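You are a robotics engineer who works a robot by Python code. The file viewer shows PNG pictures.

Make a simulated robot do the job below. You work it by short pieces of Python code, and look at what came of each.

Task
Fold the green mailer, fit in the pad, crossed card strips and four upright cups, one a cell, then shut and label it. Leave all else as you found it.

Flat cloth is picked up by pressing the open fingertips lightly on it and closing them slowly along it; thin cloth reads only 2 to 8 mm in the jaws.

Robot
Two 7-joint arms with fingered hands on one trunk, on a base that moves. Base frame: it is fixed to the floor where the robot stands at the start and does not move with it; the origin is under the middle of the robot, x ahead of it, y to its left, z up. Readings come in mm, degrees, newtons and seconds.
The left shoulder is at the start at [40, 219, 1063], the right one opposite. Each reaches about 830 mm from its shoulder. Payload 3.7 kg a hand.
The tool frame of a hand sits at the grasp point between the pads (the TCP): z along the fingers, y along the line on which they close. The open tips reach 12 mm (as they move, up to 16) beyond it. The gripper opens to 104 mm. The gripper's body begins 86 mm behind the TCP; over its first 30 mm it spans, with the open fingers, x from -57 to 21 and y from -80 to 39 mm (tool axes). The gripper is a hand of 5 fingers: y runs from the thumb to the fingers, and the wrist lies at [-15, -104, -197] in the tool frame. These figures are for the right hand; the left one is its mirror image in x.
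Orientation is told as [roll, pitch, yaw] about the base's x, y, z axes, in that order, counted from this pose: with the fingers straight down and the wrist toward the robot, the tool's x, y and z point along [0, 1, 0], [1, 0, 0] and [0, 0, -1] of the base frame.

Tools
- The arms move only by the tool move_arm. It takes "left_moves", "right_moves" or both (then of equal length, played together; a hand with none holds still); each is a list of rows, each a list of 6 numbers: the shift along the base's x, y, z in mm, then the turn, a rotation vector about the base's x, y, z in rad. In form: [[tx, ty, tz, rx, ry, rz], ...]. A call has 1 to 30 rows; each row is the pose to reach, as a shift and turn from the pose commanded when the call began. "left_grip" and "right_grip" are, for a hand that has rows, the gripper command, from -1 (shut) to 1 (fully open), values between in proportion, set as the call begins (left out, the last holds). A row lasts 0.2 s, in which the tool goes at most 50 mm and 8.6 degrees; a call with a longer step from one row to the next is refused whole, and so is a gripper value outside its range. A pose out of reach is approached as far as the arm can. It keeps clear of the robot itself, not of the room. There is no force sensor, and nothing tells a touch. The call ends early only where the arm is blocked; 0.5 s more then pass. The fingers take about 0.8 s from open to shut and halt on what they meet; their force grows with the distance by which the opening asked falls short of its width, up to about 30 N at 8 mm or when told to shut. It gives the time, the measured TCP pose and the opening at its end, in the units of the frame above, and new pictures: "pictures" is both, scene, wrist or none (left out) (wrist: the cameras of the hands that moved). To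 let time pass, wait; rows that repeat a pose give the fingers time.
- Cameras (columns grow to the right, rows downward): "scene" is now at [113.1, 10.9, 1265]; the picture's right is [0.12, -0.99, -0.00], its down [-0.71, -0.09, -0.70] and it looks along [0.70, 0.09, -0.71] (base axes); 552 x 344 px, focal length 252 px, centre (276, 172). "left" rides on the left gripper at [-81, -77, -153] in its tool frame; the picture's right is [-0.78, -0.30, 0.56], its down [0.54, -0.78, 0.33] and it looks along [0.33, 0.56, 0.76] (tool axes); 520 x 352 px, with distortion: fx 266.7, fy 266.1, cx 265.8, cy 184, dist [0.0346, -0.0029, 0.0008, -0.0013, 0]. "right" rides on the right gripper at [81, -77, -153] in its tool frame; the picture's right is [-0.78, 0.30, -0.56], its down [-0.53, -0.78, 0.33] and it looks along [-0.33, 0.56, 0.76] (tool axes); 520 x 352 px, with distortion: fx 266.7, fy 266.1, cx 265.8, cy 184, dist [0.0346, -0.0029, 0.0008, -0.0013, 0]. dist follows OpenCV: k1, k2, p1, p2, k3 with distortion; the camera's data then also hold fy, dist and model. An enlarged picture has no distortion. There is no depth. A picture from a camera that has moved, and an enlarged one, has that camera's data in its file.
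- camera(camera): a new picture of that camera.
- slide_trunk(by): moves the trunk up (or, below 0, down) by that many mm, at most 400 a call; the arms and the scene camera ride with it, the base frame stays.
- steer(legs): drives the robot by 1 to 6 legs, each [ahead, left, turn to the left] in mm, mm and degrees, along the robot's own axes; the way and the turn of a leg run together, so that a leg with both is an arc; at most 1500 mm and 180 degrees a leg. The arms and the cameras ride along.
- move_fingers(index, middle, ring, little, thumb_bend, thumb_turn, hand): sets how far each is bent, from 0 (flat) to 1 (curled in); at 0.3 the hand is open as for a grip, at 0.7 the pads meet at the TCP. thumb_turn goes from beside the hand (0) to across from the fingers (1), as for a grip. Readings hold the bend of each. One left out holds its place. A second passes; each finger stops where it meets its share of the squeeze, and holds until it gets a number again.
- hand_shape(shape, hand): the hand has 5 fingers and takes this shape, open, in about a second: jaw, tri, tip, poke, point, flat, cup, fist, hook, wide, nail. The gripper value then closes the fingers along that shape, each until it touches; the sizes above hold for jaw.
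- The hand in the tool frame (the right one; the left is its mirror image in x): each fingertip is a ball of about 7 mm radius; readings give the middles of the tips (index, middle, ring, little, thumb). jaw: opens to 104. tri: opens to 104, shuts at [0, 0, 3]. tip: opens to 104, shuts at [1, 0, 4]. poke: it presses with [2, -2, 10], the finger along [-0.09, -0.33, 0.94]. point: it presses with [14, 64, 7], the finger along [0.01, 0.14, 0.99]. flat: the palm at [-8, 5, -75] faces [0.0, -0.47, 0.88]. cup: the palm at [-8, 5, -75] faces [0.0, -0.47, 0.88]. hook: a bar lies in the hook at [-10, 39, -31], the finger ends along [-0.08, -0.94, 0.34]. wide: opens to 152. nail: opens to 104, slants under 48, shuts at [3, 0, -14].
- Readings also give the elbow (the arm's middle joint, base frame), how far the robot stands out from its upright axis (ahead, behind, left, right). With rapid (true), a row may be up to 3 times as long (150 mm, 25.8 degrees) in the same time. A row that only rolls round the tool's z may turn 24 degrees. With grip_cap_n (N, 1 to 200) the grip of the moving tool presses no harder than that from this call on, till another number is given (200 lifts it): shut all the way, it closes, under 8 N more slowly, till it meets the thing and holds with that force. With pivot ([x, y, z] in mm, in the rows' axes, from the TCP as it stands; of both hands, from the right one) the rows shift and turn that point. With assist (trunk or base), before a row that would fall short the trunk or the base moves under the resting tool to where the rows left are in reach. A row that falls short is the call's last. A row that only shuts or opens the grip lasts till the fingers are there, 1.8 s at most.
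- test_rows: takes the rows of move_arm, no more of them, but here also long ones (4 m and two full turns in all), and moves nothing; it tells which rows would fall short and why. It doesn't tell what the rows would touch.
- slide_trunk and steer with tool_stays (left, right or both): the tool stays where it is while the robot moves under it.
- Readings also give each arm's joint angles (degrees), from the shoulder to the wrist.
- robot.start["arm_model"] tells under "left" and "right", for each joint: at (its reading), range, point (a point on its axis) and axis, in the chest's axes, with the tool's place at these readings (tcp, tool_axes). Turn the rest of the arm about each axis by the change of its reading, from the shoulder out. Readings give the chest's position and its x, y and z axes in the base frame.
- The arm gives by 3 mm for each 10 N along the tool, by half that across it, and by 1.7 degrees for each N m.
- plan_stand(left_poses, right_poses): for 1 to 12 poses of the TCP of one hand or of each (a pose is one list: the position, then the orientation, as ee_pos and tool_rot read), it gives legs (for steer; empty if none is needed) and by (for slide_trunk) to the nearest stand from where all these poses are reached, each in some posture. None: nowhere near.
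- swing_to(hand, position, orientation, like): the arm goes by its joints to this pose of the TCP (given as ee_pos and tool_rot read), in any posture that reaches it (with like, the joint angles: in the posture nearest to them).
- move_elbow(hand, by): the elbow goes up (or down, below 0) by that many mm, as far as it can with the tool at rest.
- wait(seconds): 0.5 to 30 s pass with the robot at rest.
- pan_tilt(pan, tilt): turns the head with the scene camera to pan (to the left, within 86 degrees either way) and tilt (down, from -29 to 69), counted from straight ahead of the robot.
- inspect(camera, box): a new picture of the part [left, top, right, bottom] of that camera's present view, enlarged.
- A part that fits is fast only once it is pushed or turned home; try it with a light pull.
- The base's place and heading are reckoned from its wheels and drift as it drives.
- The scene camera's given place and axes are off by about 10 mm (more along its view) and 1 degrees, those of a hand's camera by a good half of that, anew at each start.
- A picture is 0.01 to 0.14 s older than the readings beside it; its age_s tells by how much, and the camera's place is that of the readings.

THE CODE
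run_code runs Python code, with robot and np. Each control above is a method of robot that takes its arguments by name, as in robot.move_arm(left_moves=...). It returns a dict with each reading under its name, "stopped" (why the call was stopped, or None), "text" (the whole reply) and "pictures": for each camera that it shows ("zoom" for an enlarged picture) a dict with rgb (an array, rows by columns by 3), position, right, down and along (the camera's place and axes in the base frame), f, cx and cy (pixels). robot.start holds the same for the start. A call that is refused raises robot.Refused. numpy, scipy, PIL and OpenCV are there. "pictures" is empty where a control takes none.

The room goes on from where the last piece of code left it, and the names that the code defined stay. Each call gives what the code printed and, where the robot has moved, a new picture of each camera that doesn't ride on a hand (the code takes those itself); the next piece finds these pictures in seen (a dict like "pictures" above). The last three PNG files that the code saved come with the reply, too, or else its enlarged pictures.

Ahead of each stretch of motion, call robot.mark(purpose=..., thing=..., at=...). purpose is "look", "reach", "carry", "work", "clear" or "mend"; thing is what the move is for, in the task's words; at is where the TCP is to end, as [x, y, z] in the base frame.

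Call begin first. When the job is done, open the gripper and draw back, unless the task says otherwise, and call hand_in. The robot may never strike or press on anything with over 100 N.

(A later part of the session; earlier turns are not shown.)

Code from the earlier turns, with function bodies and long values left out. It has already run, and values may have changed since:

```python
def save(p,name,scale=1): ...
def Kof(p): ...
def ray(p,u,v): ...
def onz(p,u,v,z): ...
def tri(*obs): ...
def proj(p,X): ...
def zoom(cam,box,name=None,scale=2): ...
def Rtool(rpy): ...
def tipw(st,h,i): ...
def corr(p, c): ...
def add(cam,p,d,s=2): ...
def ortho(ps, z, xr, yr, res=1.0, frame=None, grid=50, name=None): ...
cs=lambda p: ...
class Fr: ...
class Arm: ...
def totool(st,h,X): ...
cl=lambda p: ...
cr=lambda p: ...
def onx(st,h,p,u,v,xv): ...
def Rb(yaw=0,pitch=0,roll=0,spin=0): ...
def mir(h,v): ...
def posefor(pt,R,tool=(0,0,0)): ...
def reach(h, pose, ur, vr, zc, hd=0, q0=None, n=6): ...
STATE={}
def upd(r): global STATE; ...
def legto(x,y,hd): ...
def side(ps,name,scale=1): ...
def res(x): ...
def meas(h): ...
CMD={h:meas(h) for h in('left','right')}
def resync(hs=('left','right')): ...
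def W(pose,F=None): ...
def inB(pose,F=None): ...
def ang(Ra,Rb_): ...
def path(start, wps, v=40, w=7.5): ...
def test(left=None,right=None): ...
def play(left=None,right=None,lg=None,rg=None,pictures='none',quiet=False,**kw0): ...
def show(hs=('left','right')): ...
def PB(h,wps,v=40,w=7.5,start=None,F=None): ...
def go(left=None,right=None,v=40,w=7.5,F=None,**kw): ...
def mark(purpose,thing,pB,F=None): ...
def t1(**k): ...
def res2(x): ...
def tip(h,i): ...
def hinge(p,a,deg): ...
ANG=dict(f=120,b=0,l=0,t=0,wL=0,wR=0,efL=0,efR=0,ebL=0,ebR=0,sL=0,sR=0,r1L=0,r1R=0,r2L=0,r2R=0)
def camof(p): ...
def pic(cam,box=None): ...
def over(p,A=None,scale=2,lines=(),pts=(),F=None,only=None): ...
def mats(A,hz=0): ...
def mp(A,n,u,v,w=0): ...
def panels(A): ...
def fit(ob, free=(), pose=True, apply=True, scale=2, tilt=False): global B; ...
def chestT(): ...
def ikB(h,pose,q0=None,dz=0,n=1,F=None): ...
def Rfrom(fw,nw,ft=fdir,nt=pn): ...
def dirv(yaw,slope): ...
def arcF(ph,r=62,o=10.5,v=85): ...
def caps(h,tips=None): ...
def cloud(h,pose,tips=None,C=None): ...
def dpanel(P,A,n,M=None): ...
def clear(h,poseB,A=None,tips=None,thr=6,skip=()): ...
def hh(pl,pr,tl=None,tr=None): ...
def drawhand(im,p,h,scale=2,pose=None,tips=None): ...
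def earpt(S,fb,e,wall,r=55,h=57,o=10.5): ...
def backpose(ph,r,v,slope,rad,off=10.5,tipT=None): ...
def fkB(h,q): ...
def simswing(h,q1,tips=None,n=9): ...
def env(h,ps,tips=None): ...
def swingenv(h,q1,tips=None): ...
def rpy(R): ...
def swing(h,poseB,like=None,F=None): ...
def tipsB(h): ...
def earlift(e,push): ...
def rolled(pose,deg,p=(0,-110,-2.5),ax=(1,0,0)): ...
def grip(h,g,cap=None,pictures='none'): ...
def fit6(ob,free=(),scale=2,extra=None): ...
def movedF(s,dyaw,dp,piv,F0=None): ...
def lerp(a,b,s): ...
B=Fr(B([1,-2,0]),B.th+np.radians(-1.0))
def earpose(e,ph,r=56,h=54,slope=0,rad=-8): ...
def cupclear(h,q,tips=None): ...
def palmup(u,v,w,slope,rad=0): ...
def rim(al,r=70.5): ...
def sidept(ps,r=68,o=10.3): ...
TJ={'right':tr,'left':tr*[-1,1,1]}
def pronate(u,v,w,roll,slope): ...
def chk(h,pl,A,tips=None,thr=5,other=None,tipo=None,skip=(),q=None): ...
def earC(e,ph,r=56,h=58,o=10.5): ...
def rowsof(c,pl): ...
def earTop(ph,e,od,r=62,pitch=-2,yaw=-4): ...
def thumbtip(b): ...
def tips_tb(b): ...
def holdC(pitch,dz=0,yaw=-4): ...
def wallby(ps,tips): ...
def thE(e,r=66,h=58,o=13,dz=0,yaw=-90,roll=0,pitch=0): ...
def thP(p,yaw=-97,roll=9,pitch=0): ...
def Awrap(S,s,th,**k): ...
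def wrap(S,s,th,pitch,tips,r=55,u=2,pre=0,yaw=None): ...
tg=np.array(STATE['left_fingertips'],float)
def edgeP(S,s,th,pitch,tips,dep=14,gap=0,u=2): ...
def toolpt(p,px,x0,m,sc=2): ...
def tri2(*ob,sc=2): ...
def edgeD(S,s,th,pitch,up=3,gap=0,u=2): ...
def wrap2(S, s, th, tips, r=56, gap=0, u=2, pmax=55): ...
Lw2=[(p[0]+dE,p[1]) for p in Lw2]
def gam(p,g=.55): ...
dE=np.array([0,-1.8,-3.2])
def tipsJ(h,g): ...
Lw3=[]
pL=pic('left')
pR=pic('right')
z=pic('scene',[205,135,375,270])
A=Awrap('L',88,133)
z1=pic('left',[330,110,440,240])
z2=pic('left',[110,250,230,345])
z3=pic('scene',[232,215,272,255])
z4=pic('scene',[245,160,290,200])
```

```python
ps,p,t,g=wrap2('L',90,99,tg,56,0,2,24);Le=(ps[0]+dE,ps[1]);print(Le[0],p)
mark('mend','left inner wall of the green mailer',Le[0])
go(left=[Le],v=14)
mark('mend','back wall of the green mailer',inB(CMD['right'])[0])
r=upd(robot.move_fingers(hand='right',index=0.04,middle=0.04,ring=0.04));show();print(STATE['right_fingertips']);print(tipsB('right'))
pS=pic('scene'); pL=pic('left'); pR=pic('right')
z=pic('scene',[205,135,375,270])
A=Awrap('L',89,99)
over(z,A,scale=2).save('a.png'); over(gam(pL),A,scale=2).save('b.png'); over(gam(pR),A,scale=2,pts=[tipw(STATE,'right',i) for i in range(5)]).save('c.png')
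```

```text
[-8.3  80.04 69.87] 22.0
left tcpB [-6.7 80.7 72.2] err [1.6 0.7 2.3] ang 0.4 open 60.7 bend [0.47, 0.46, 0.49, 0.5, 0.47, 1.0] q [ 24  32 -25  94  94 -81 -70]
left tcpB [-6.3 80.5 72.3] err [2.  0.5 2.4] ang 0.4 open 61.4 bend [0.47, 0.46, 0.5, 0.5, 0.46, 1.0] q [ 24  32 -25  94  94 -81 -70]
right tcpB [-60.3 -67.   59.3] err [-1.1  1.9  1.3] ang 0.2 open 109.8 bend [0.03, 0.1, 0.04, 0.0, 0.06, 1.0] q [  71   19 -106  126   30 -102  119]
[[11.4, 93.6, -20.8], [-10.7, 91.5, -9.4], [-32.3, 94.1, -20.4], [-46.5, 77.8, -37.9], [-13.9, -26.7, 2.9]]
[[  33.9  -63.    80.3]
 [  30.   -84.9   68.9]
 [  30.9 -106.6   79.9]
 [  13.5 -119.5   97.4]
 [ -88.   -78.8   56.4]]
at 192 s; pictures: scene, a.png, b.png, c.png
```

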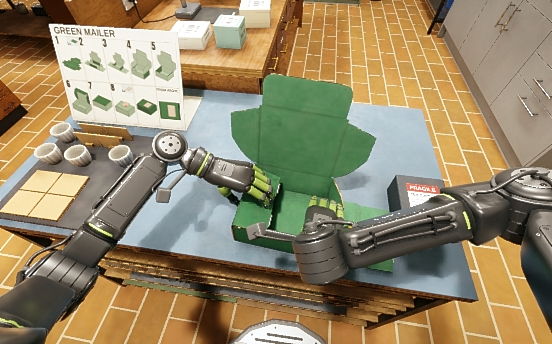

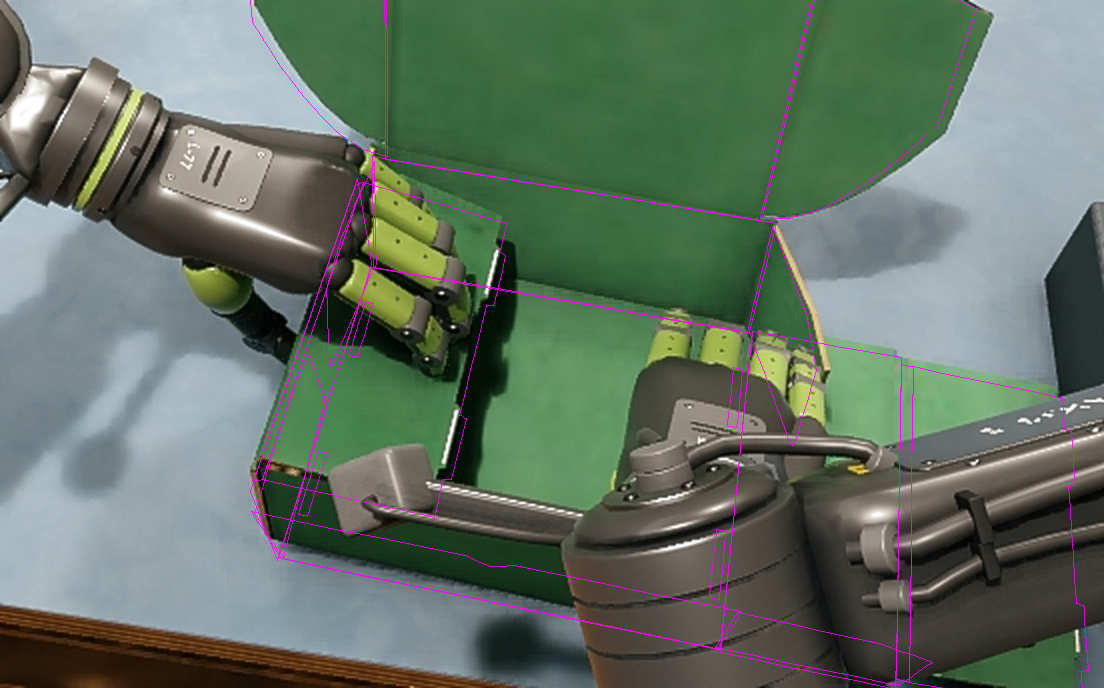

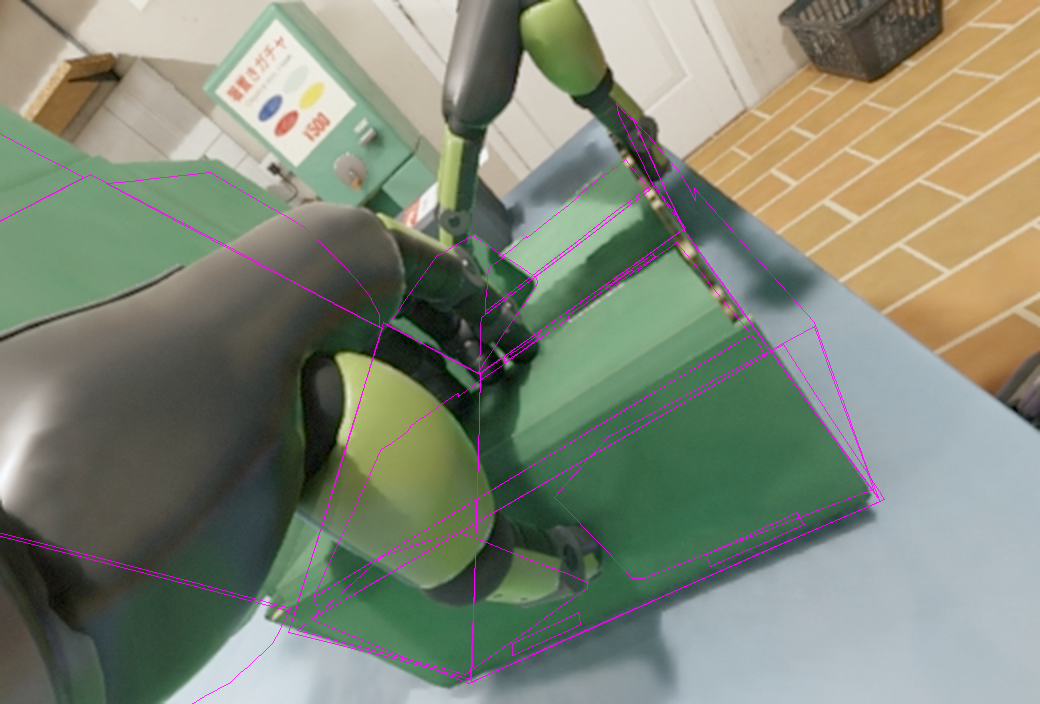

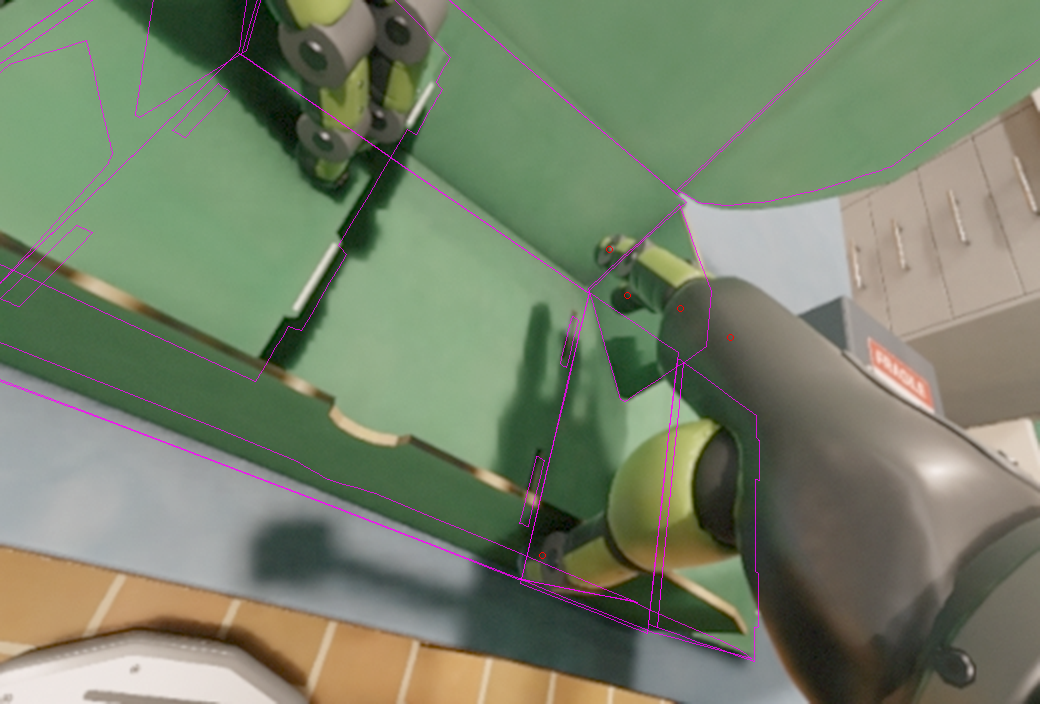

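```python
r=upd(robot.hand_shape(shape='wide',hand='right'));show();print(STATE['right_fingertips']);print(tipsB('right'))
pS=pic('scene'); pL=pic('left'); pR=pic('right')
z=pic('scene',[205,135,375,270])
A=Awrap('L',89,99,f=80)
over(z,A,scale=2).save('a.png'); over(gam(pL),A,scale=2).save('b.png'); over(gam(pR),A,scale=2,pts=[tipw(STATE,'right',i) for i in range(5)]).save('c.png')
```

```text
left tcpB [-6.6 79.5 72.8] err [ 1.7 -0.6  2.9] ang 0.2 open 61.4 bend [0.47, 0.46, 0.5, 0.5, 0.46, 0.99] q [ 24  32 -25  94  94 -81 -70]
right tcpB [-58.4 -66.3  59.4] err [0.8 2.7 1.4] ang 0.2 open 151.7 bend [0.14, 0.16, 0.13, 0.0, 0.0, 1.0] q [  71   19 -106  126   29 -102  119]
[[6.4, 83.5, -14.3], [-10.9, 83.1, -14.3], [-27.6, 83.7, -16.9], [-46.5, 77.8, -37.9], [-0.9, -84.4, -15.5]]
[[  25.3  -66.3   74. ]
 [  23.6  -83.6   74. ]
 [  22.9 -100.2   76.7]
 [  15.5 -118.6   97.7]
 [-142.6  -60.6   74.6]]
at 193 s; pictures: scene, a.png, b.png, c.png
```

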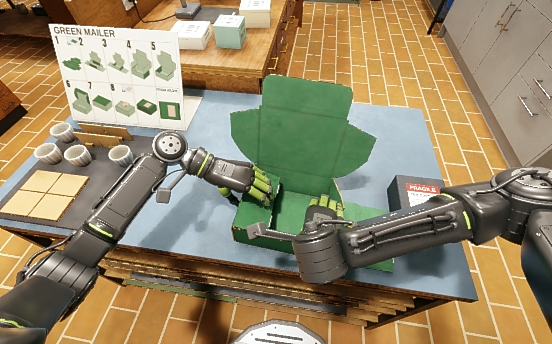

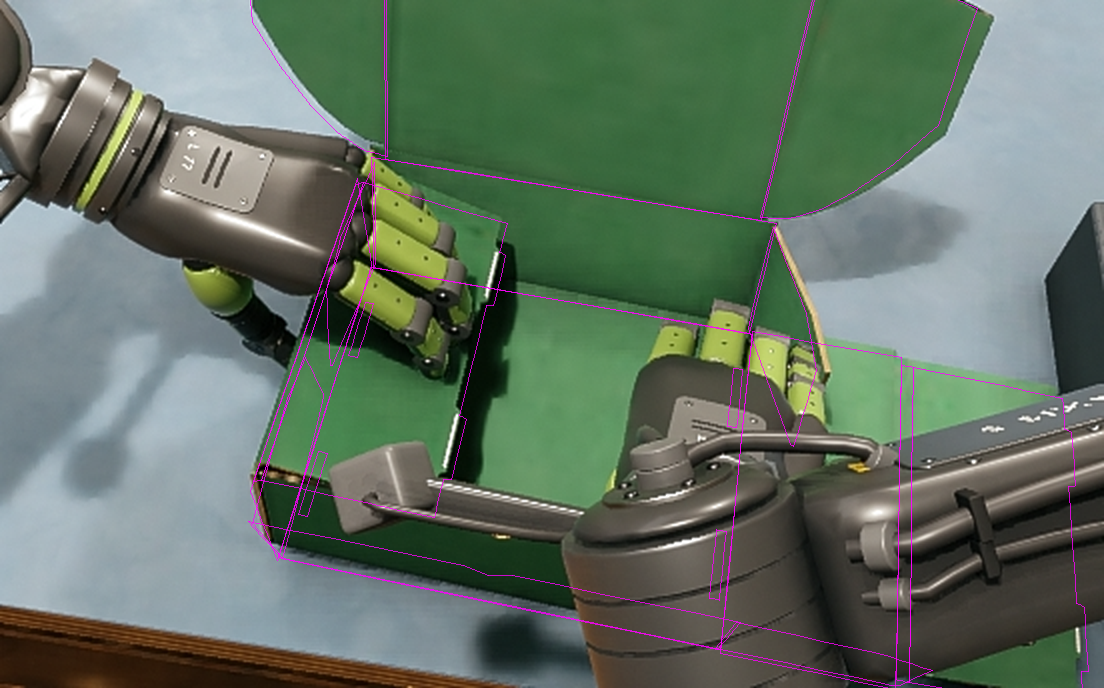

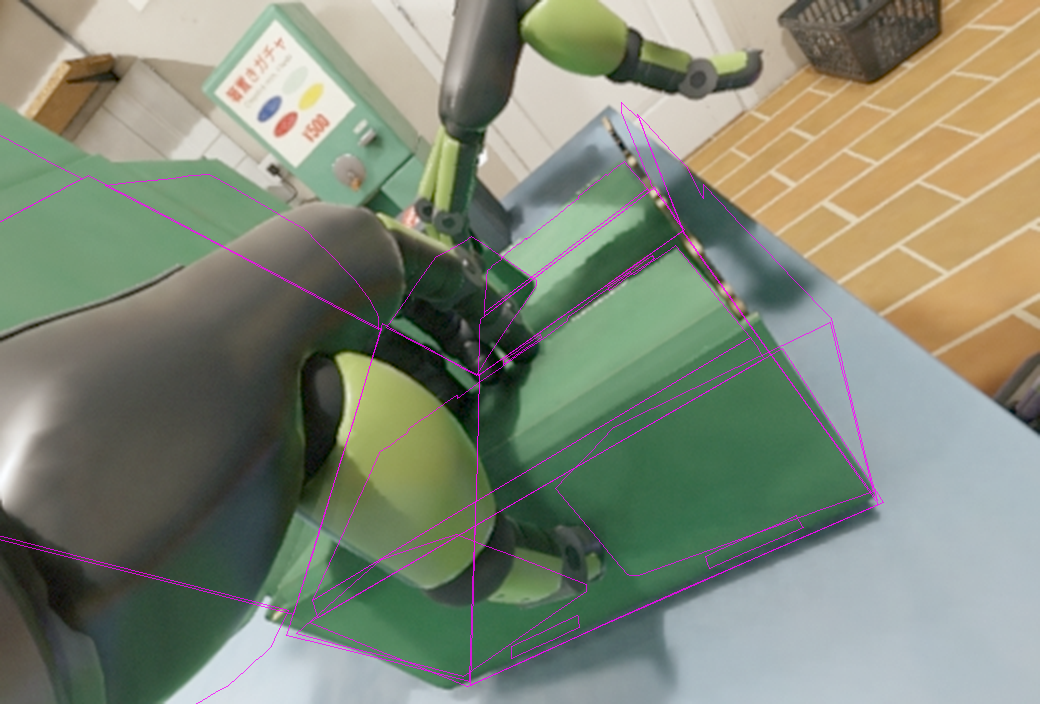

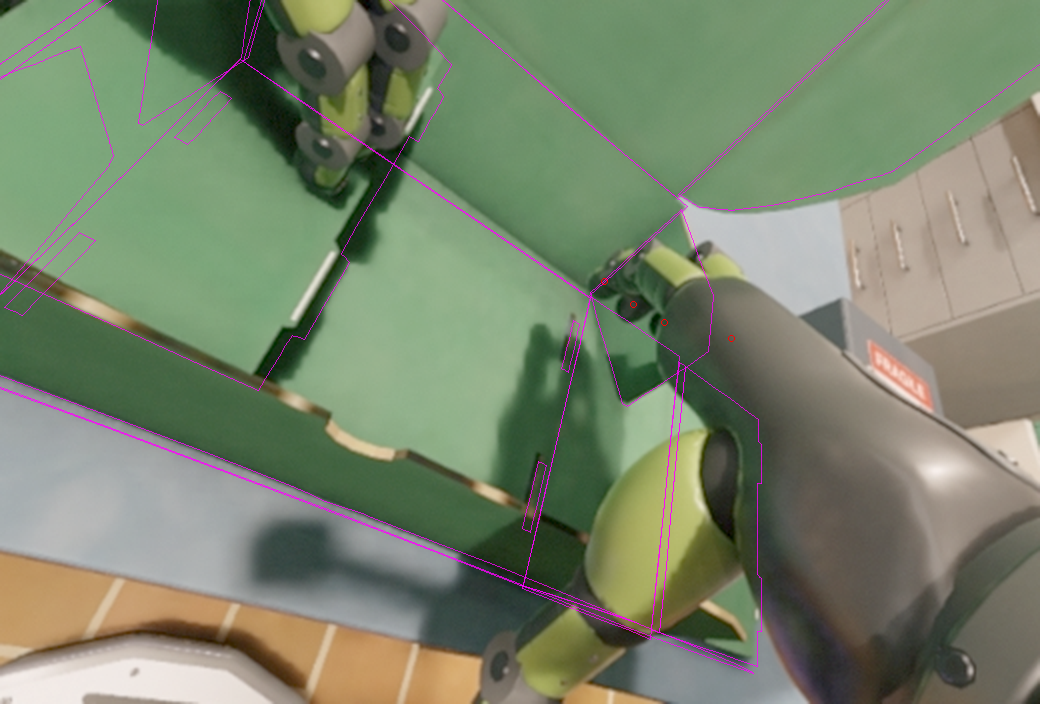

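```python
z1=pic('left',[200,85,290,165]);z2=pic('scene',[305,160,360,215]);z3=pic('right',[280,85,390,215])
A=Awrap('L',89,99,f=91)
side([over(gam(z1),A,1.3,only=['ebR']),over(z2,A,1.3,only=['ebR']),over(z3,A,1.3,only=['ebR'])],'a.png')
print([p['rgb'].shape for p in (z1,z2,z3)])
```

```text
[(353, 520, 3), (344, 552, 3), (353, 520, 3)]
at 193 s; pictures: none, as the robot has not moved
```

View a.png

```text
The path a.png is not an absolute path, it should start with `/`. Maybe you meant /a.png?
```

```python
import os;print(os.getcwd(),os.listdir('.'))
over(gam(z1),A,2,only=['ebR']).save('a.png');over(z2,A,2,only=['ebR']).save('b.png');over(z3,A,2,only=['ebR']).save('c.png')
```

```text
/workdir/runs/start0 ['now.json', '.link', '.new', 'a.png', '.mark', 'c.png', '.shown', 'printed.txt', 'pics', 'b.png']
at 193 s; pictures: a.png, b.png, c.png
```

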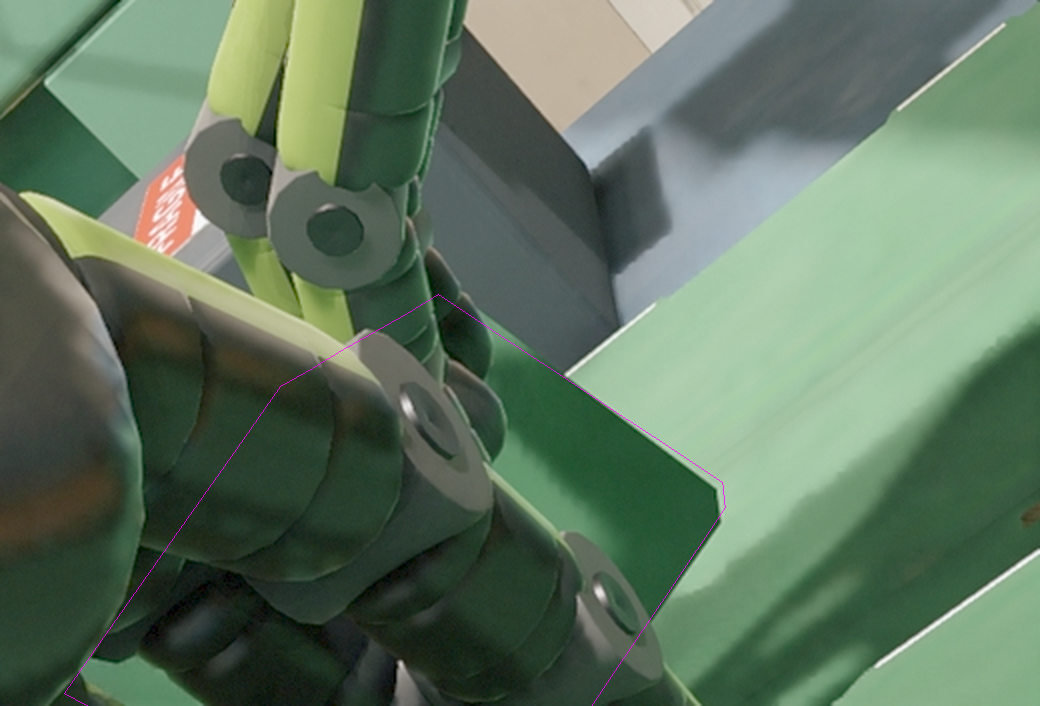

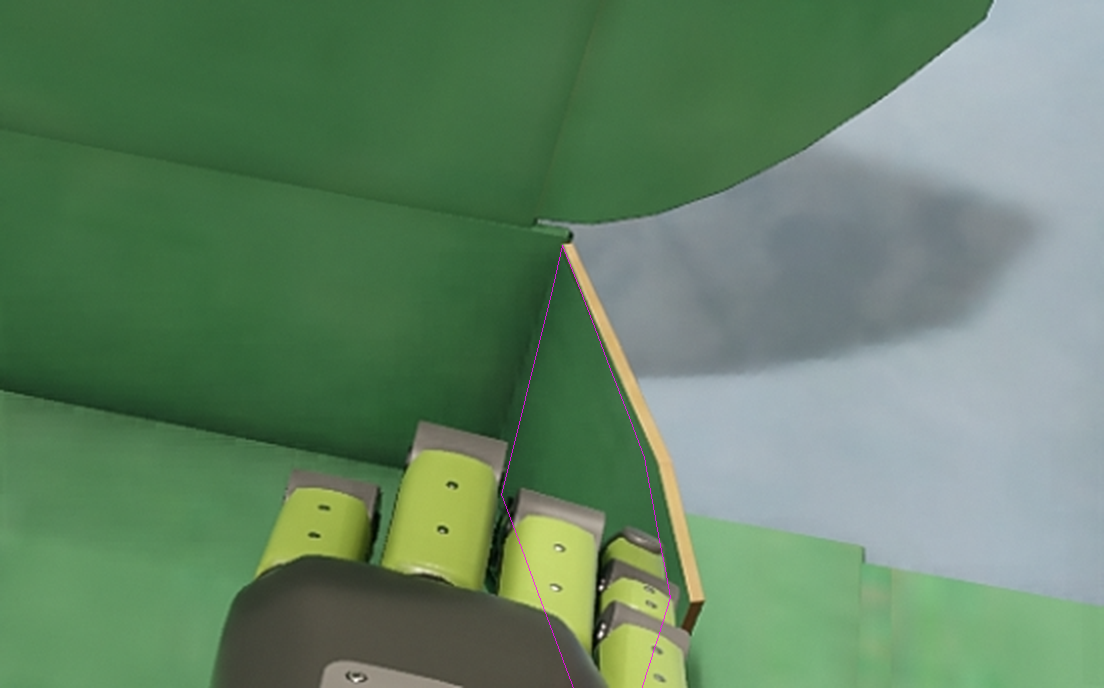

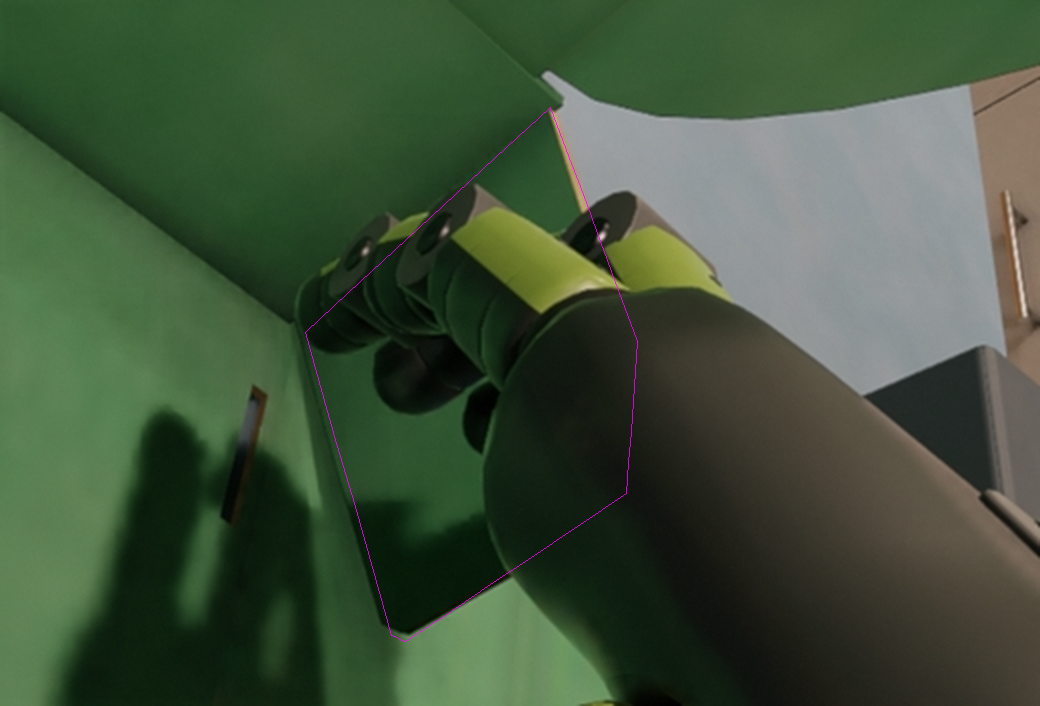

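```python
tw2=np.array(STATE['right_fingertips'],float);gr=(tw2[1]+tw2[2])/2
eR=np.array([0,2.2,1.3])
def grv(p,yaw=-10,pitch=1): return posefor(np.array(p)-eR,Rb(yaw,pitch),gr)
Rg=[grv((26,-97,92),-5,0),grv((33,-118,94),-9,1),grv((36,-126.5,90))+(10,),grv((36,-126.5,80))+(8,)]
A=Awrap('L',89,99,f=91,ebR=70)
for ps in Rg: print(ps[0].round(),clear('right',ps,A,tw2,5),hh(inB(meas('left')),ps,None,tw2),(ps[0]+ps[1]@tw2[4]).round(),ikB('right',ps)[0].round())
t1(right=PB('right',Rg,v=20))
mark('mend','back-right ear of the green mailer',Rg[-1][0])
go(right=Rg,v=20);print(tipsB('right'))
z1=pic('left',[190,70,300,165]);z2=pic('scene',[305,160,360,215]);z3=pic('right',[270,85,390,225])
over(gam(z1),A,2,only=['ebR']).save('a.png');over(z2,A,2,only=['ebR']).save('b.png');over(z3,A,2,only=['ebR']).save('c.png')
```

```text
[-55. -73.  75.] [] f1-f0 97 [-140.  -66.   91.] [  72.   21. -105.  127.   32. -102.  118.]
[-46. -88.  76.] [] f1-palm 111 [-130.  -76.   90.] [  72.   23. -105.  127.   31. -104.  120.]
[-43. -95.  72.] ['ebR-t1 2'] palm-cam 115 [-126.  -81.   86.] [  72.   24. -105.  127.   31. -103.  120.]
[-43. -95.  62.] ['ebR-t1 -1', 'ebR-t2 -2'] palm-cam 110 [-126.  -81.   76.] [  71.   24. -106.  126.   29. -102.  120.]
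every row is in reach
right tcpB [-42.9 -94.9  62.6] err [-0.4  0.4  1. ] ang 0.2 open 151.7 bend [0.14, 0.16, 0.12, 0.0, 0.0, 1.0] q [  70   24 -105  126   29 -103  120]
[[  40.2 -103.2   78.5]
 [  36.7 -120.2   78.5]
 [  34.3 -136.7   81.2]
 [  24.8 -154.2  102.1]
 [-126.1  -80.1   76.7]]
at 195 s; pictures: scene, a.png, b.png, c.png
```

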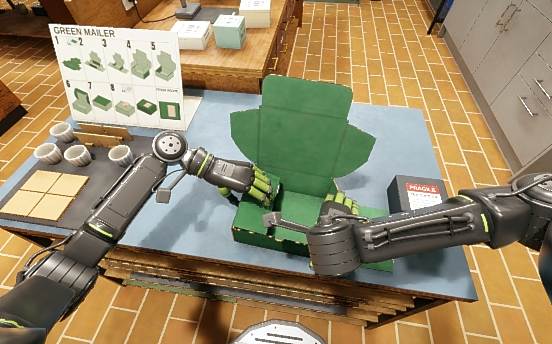

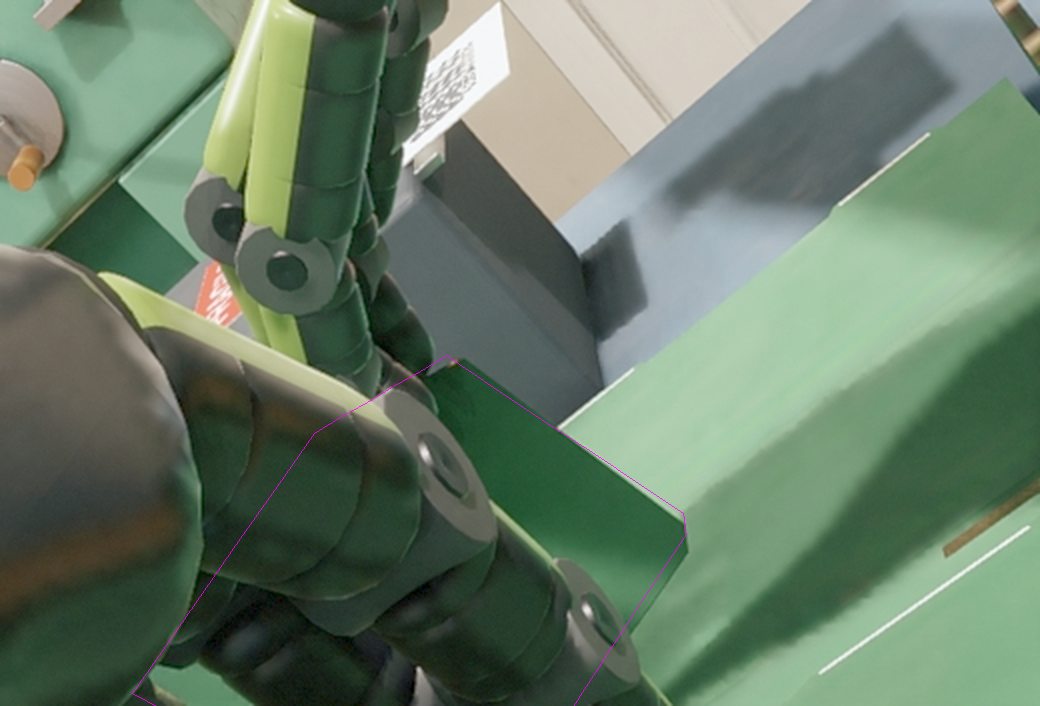

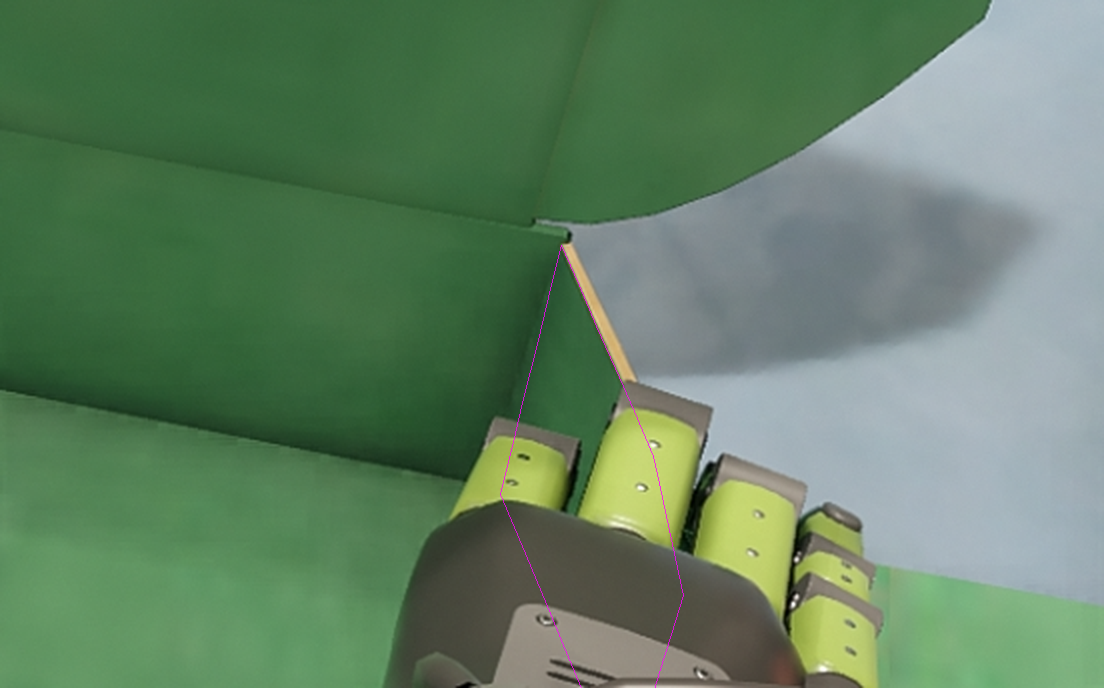

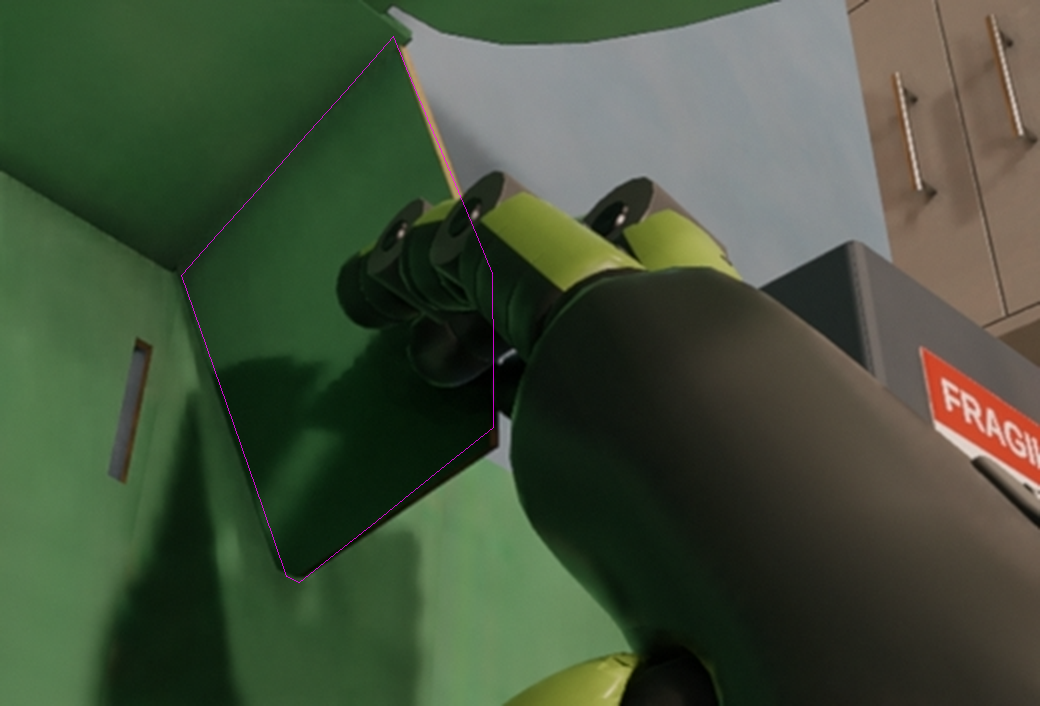

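```python
p0=inB(CMD['right'])
go(right=[(p0[0]+[2,0,-3],p0[1])],v=8)
p1=inB(CMD['right'])
go(right=[(p1[0]+[3,0,1],p1[1])],v=2,rg=0.55)
print(STATE['right_fingertips']);print(tipsB('right'));show(['left'])
pS=pic('scene'); pL=pic('left'); pR=pic('right')
z=pic('scene',[205,135,375,270])
A=Awrap('L',89,99,f=90,b=88)
over(z,A,scale=2).save('a.png'); over(gam(pL),A,scale=2).save('b.png'); over(gam(pR),A,scale=2).save('c.png')
```

```text
right tcpB [-41.3 -95.5  61.3] err [-0.8 -0.2  2.7] ang 0.5 open 151.7 bend [0.14, 0.16, 0.12, 0.0, 0.0, 1.0] q [  71   23 -106  125   29 -102  120]
right tcpB [-38.3 -95.   61.2] err [-0.8  0.3  1.6] ang 0.2 open 116.1 bend [0.33, 0.29, 0.25, 0.22, 0.38, 0.98] q [  71   24 -106  125   29 -102  120]
[[5.8, 57.7, 1.9], [-11.0, 62.0, 1.6], [-27.7, 67.7, -2.5], [-43.6, 64.5, -24.0], [0.0, -59.4, -0.2]]
[[  19.6  -99.5   60.4]
 [  20.8 -116.8   60.8]
 [  23.4 -134.2   65.1]
 [  17.1 -149.2   86.5]
 [ -96.7  -84.6   60.3]]
left tcpB [-6.6 79.3 72.9] err [ 1.7 -0.8  3. ] ang 0.2 open 61.8 bend [0.47, 0.46, 0.51, 0.5, 0.46, 0.99] q [ 24  32 -25  94  94 -81 -70]
at 197 s; pictures: scene, a.png, b.png, c.png
```

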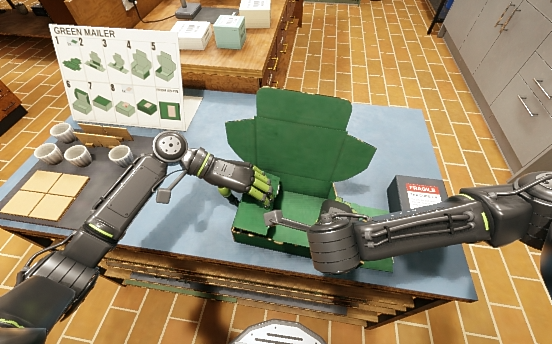

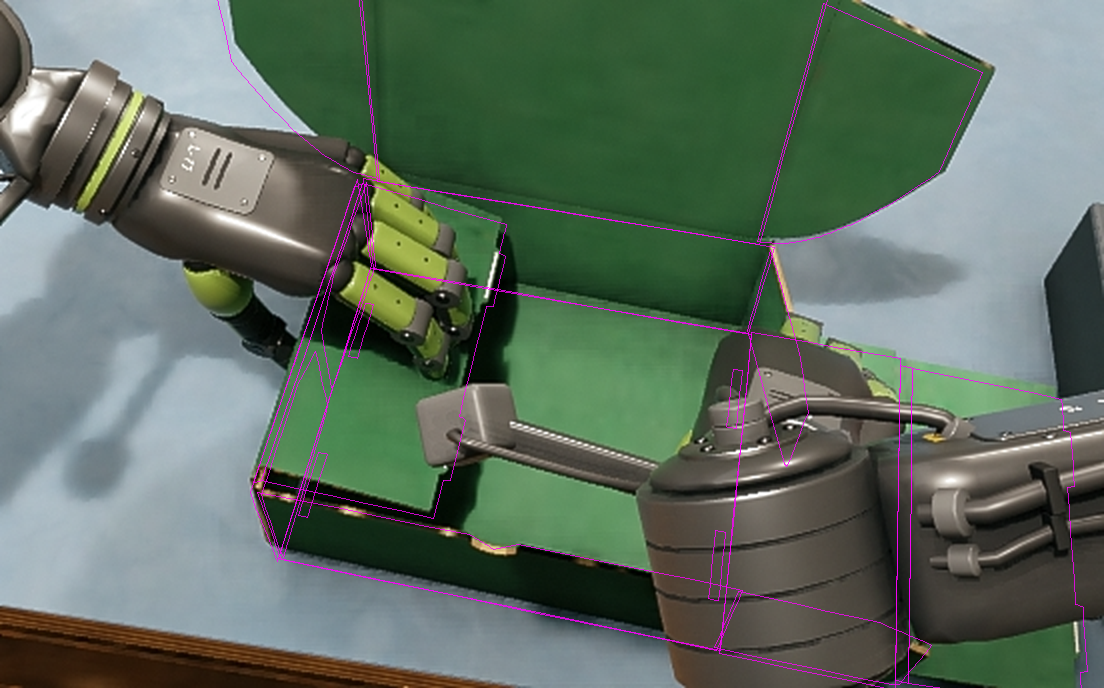

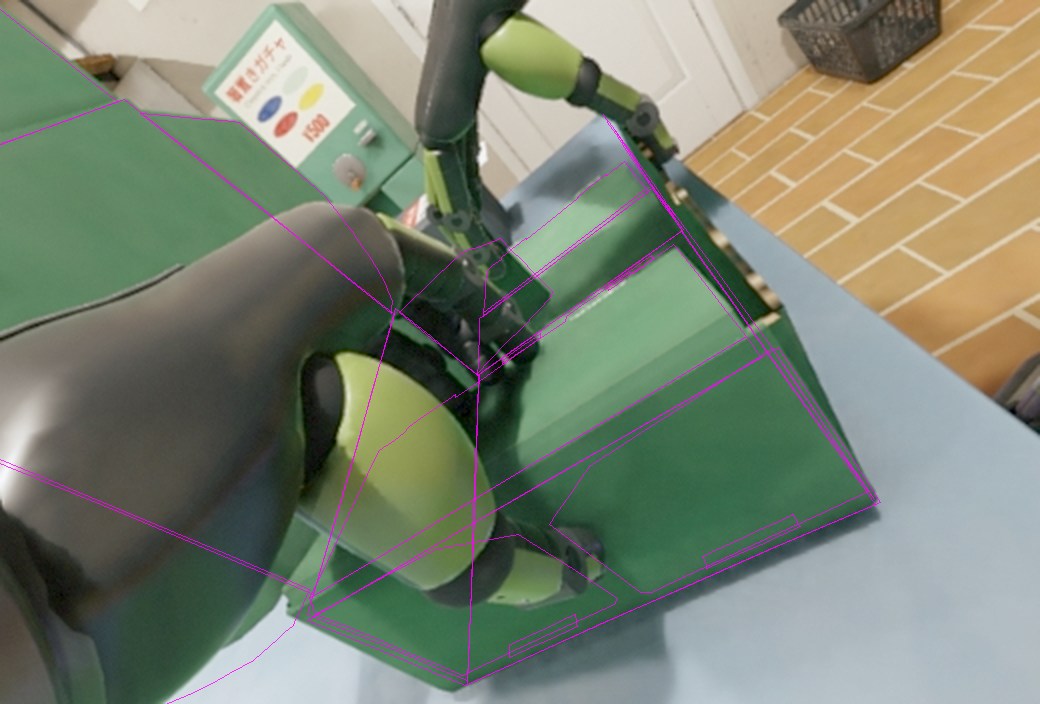

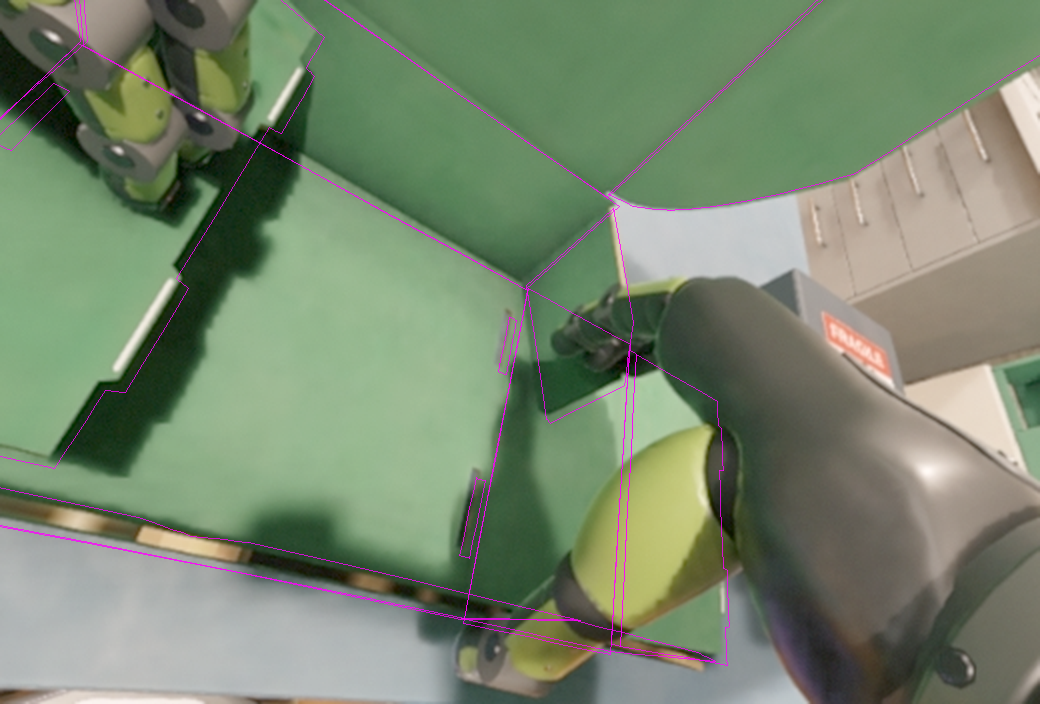

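```python
ANG.update(f=86,b=87,ebR=72)
mark('work','left inner wall of the green mailer',Lw3[-1][0])
go(left=Lw3[1:3],v=12,w=6)
e=B.R.T@(meas('left')[0]-CMD['left'][0])
if e[2]<7: go(left=Lw3[3:],v=10,w=6)
show(['right']);print(tipsB('left'))
pS=pic('scene'); pL=pic('left'); pR=pic('right')
z=pic('scene',[205,135,375,270])
A=Awrap('L',88,133)
over(z,A,scale=2).save('a.png'); over(gam(pL),A,scale=2).save('b.png'); over(gam(pR),A,scale=2).save('c.png')
```

```text
left tcpB [-6.5 81.3 53.7] err [ 1.8 -0.9  5. ] ang 0.4 open 60.7 bend [0.48, 0.46, 0.51, 0.5, 0.47, 1.0] q [ 24  32 -26  91  93 -81 -72]
left tcpB [-7.9 86.3 45. ] err [0.4 0.3 4.6] ang 0.5 open 59.4 bend [0.48, 0.46, 0.49, 0.49, 0.47, 1.0] q [ 24  32 -27  92  91 -80 -72]
right tcpB [-38.  -95.6  61.3] err [-0.5 -0.3  1.7] ang 0.2 open 118.0 bend [0.27, 0.26, 0.25, 0.22, 0.07, 0.98] q [  71   24 -106  125   29 -102  120]
[[-13.6  49.8  53.6]
 [  3.   48.4  52.8]
 [ 19.8  53.5  55.2]
 [ 34.6  54.9  67.9]
 [ -8.1 121.9  29.9]]
at 198 s; pictures: scene, a.png, b.png, c.png
```

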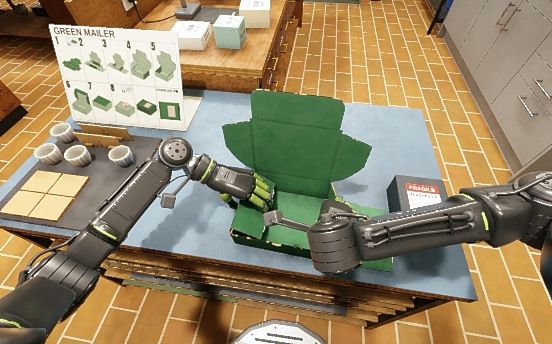

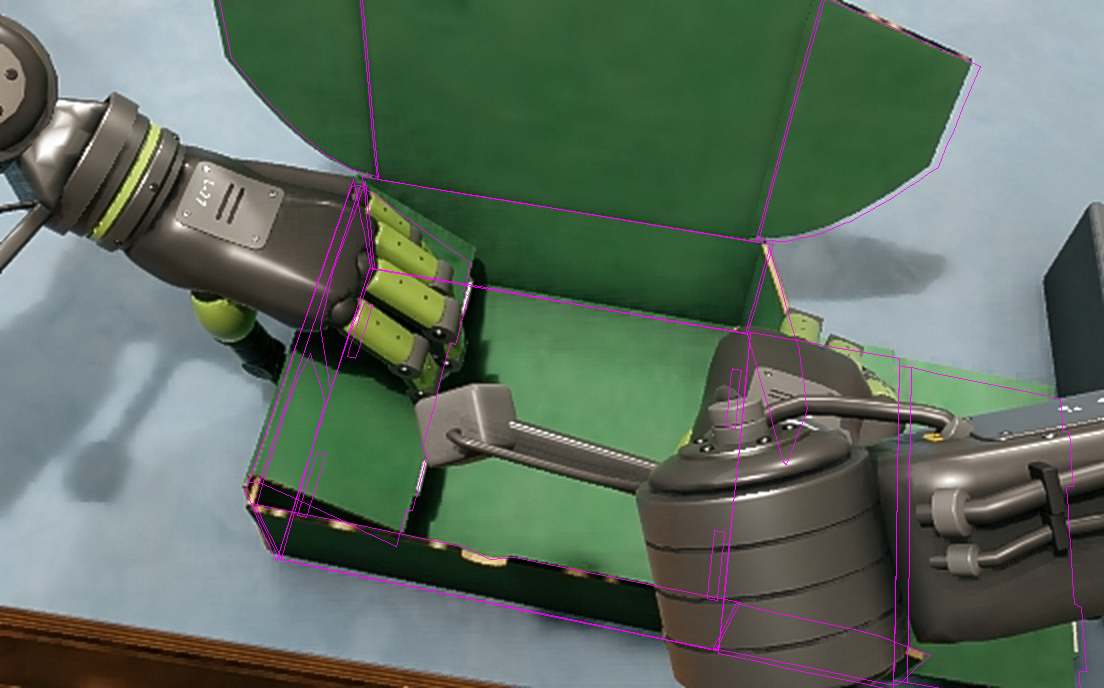

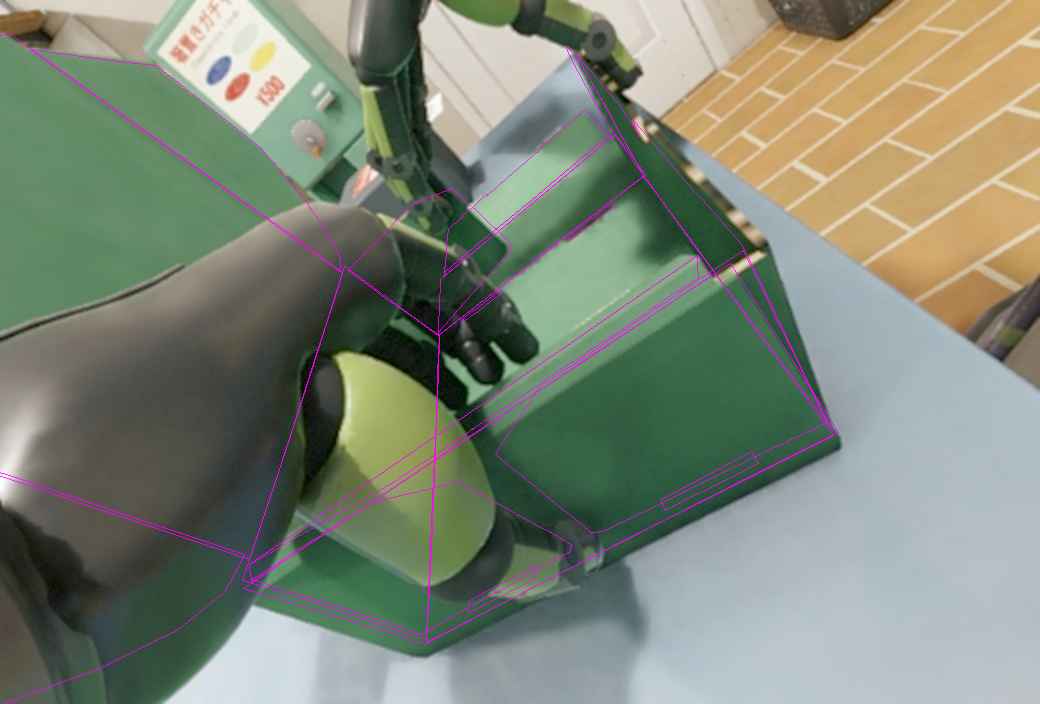

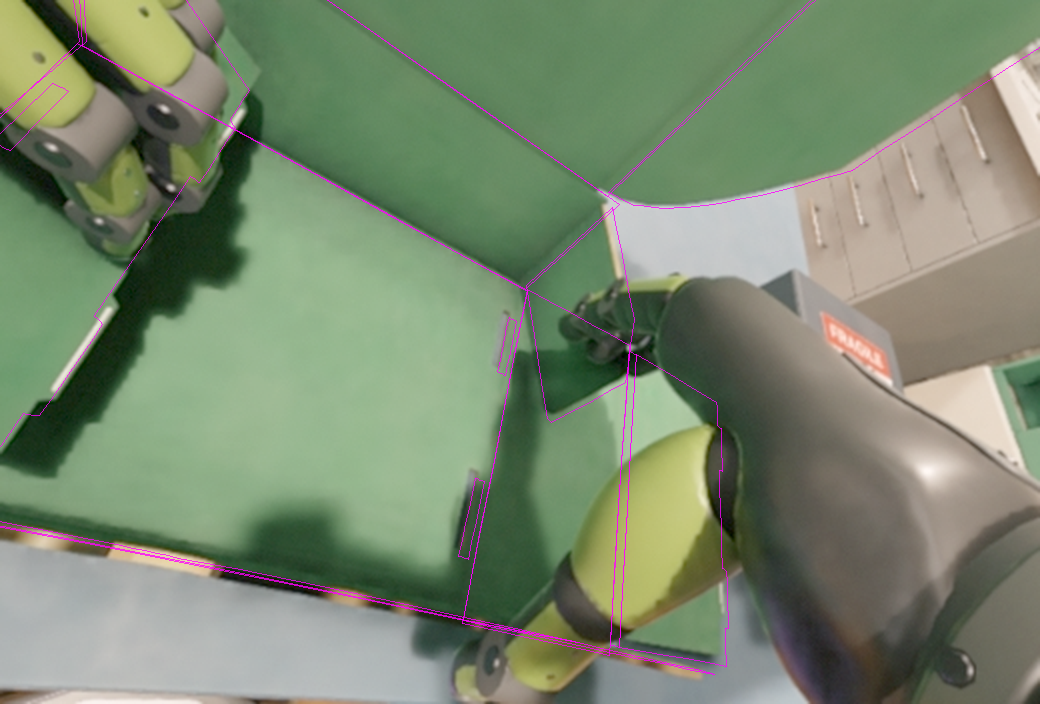

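```python
print(STATE['right_fingertips'])
p1=inB(CMD['right'])
go(right=[(p1[0]+[4.5,-.7,1],p1[1])],v=10,rg=0.43)
print(tipsB('right'))
def gofd(d): return (d-15)/103.5*2-1
def wrap3(S,s,th,r,pitch,u=2):
    sg=1 if S=='L' else -1;h='left' if S=='L' else 'right';A=Awrap(S,s,th);pt=mp(A,'in'+S,u,sg*(191.5+r),-9.8);M=np.linalg.inv(mats(A)['side'+S])
    for g in np.arange(-1,1,.01):
        tp=tipsJ(h,g);ps=posefor(pt,Rb(-90*sg,pitch),tp[1]);t=ps[0]+ps[1]@tp[4];loc=M[:3,:3]@t+M[:3,3]
        if -loc[2]-9.8>=0: break
    return ps,round(g,2),t
for a in [(88,143,55,13),(89,156,53,8),(90,168,52,4),(90,180,52,0)]:
    ps,g,t=wrap3('L',*a);print(a,ps[0].round(1),g,t.round(),(ps[0]+ps[1]@tipsJ('left',g)[1]).round(),clear('left',ps,Awrap('L',*a[:2]),tipsJ('left',g),5))
pL=pic('left');over(gam(pL),Awrap('L',86,133,f=88),scale=2).save('b.png')
```

```text
[[6.1, 65.7, -0.8], [-10.1, 66.4, -0.4], [-27.3, 65.9, -3.2], [-43.6, 64.5, -24.0], [0.5, -66.3, -2.1]]
right tcpB [-34.9 -96.1  61.7] err [-1.9 -0.1  1.1] ang 0.1 open 106.8 bend [0.33, 0.3, 0.28, 0.31, 0.38, 0.98] q [  71   24 -106  125   29 -101  119]
[[  20.9  -99.6   61. ]
 [  22.6 -116.8   61.5]
 [  21.4 -135.1   64. ]
 [  13.6 -148.5   81.9]
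 [ -90.6  -86.1   60.1]]
(88, 143, 55, 13) [-8.8 90.  42. ] -0.18 [ -9. 118.  33.] [ 2. 61. 44.] ['efL-t4 3', 'sideL-t4 0', 'inL-t0 -0', 'inL-t1 -0', 'inL-t2 2']
(89, 156, 53, 8) [-8.9 94.  37.2] -0.39 [ -9. 117.  31.] [ 2. 71. 36.] ['efL-t4 2', 'sideL-t4 -0', 'inL-t0 -0', 'inL-t1 -0', 'inL-t2 2']
(90, 168, 52, 4) [-8.9 98.1 33.6] -0.59 [ -9. 116.  29.] [ 2. 80. 31.] ['efL-t4 1', 'sideL-t4 -0', 'inL-t0 -0', 'inL-t1 -0', 'inL-t2 1', 'inL-t3 4']
(90, 180, 52, 0) [ -9.  103.2  31. ] -0.79 [ -9. 117.  28.] [ 2. 91. 27.] ['efL-t4 1', 'sideL-t4 0', 'inL-t0 -0', 'inL-t1 -0', 'inL-t2 1', 'inL-t3 2']
at 199 s; pictures: scene, b.png
```

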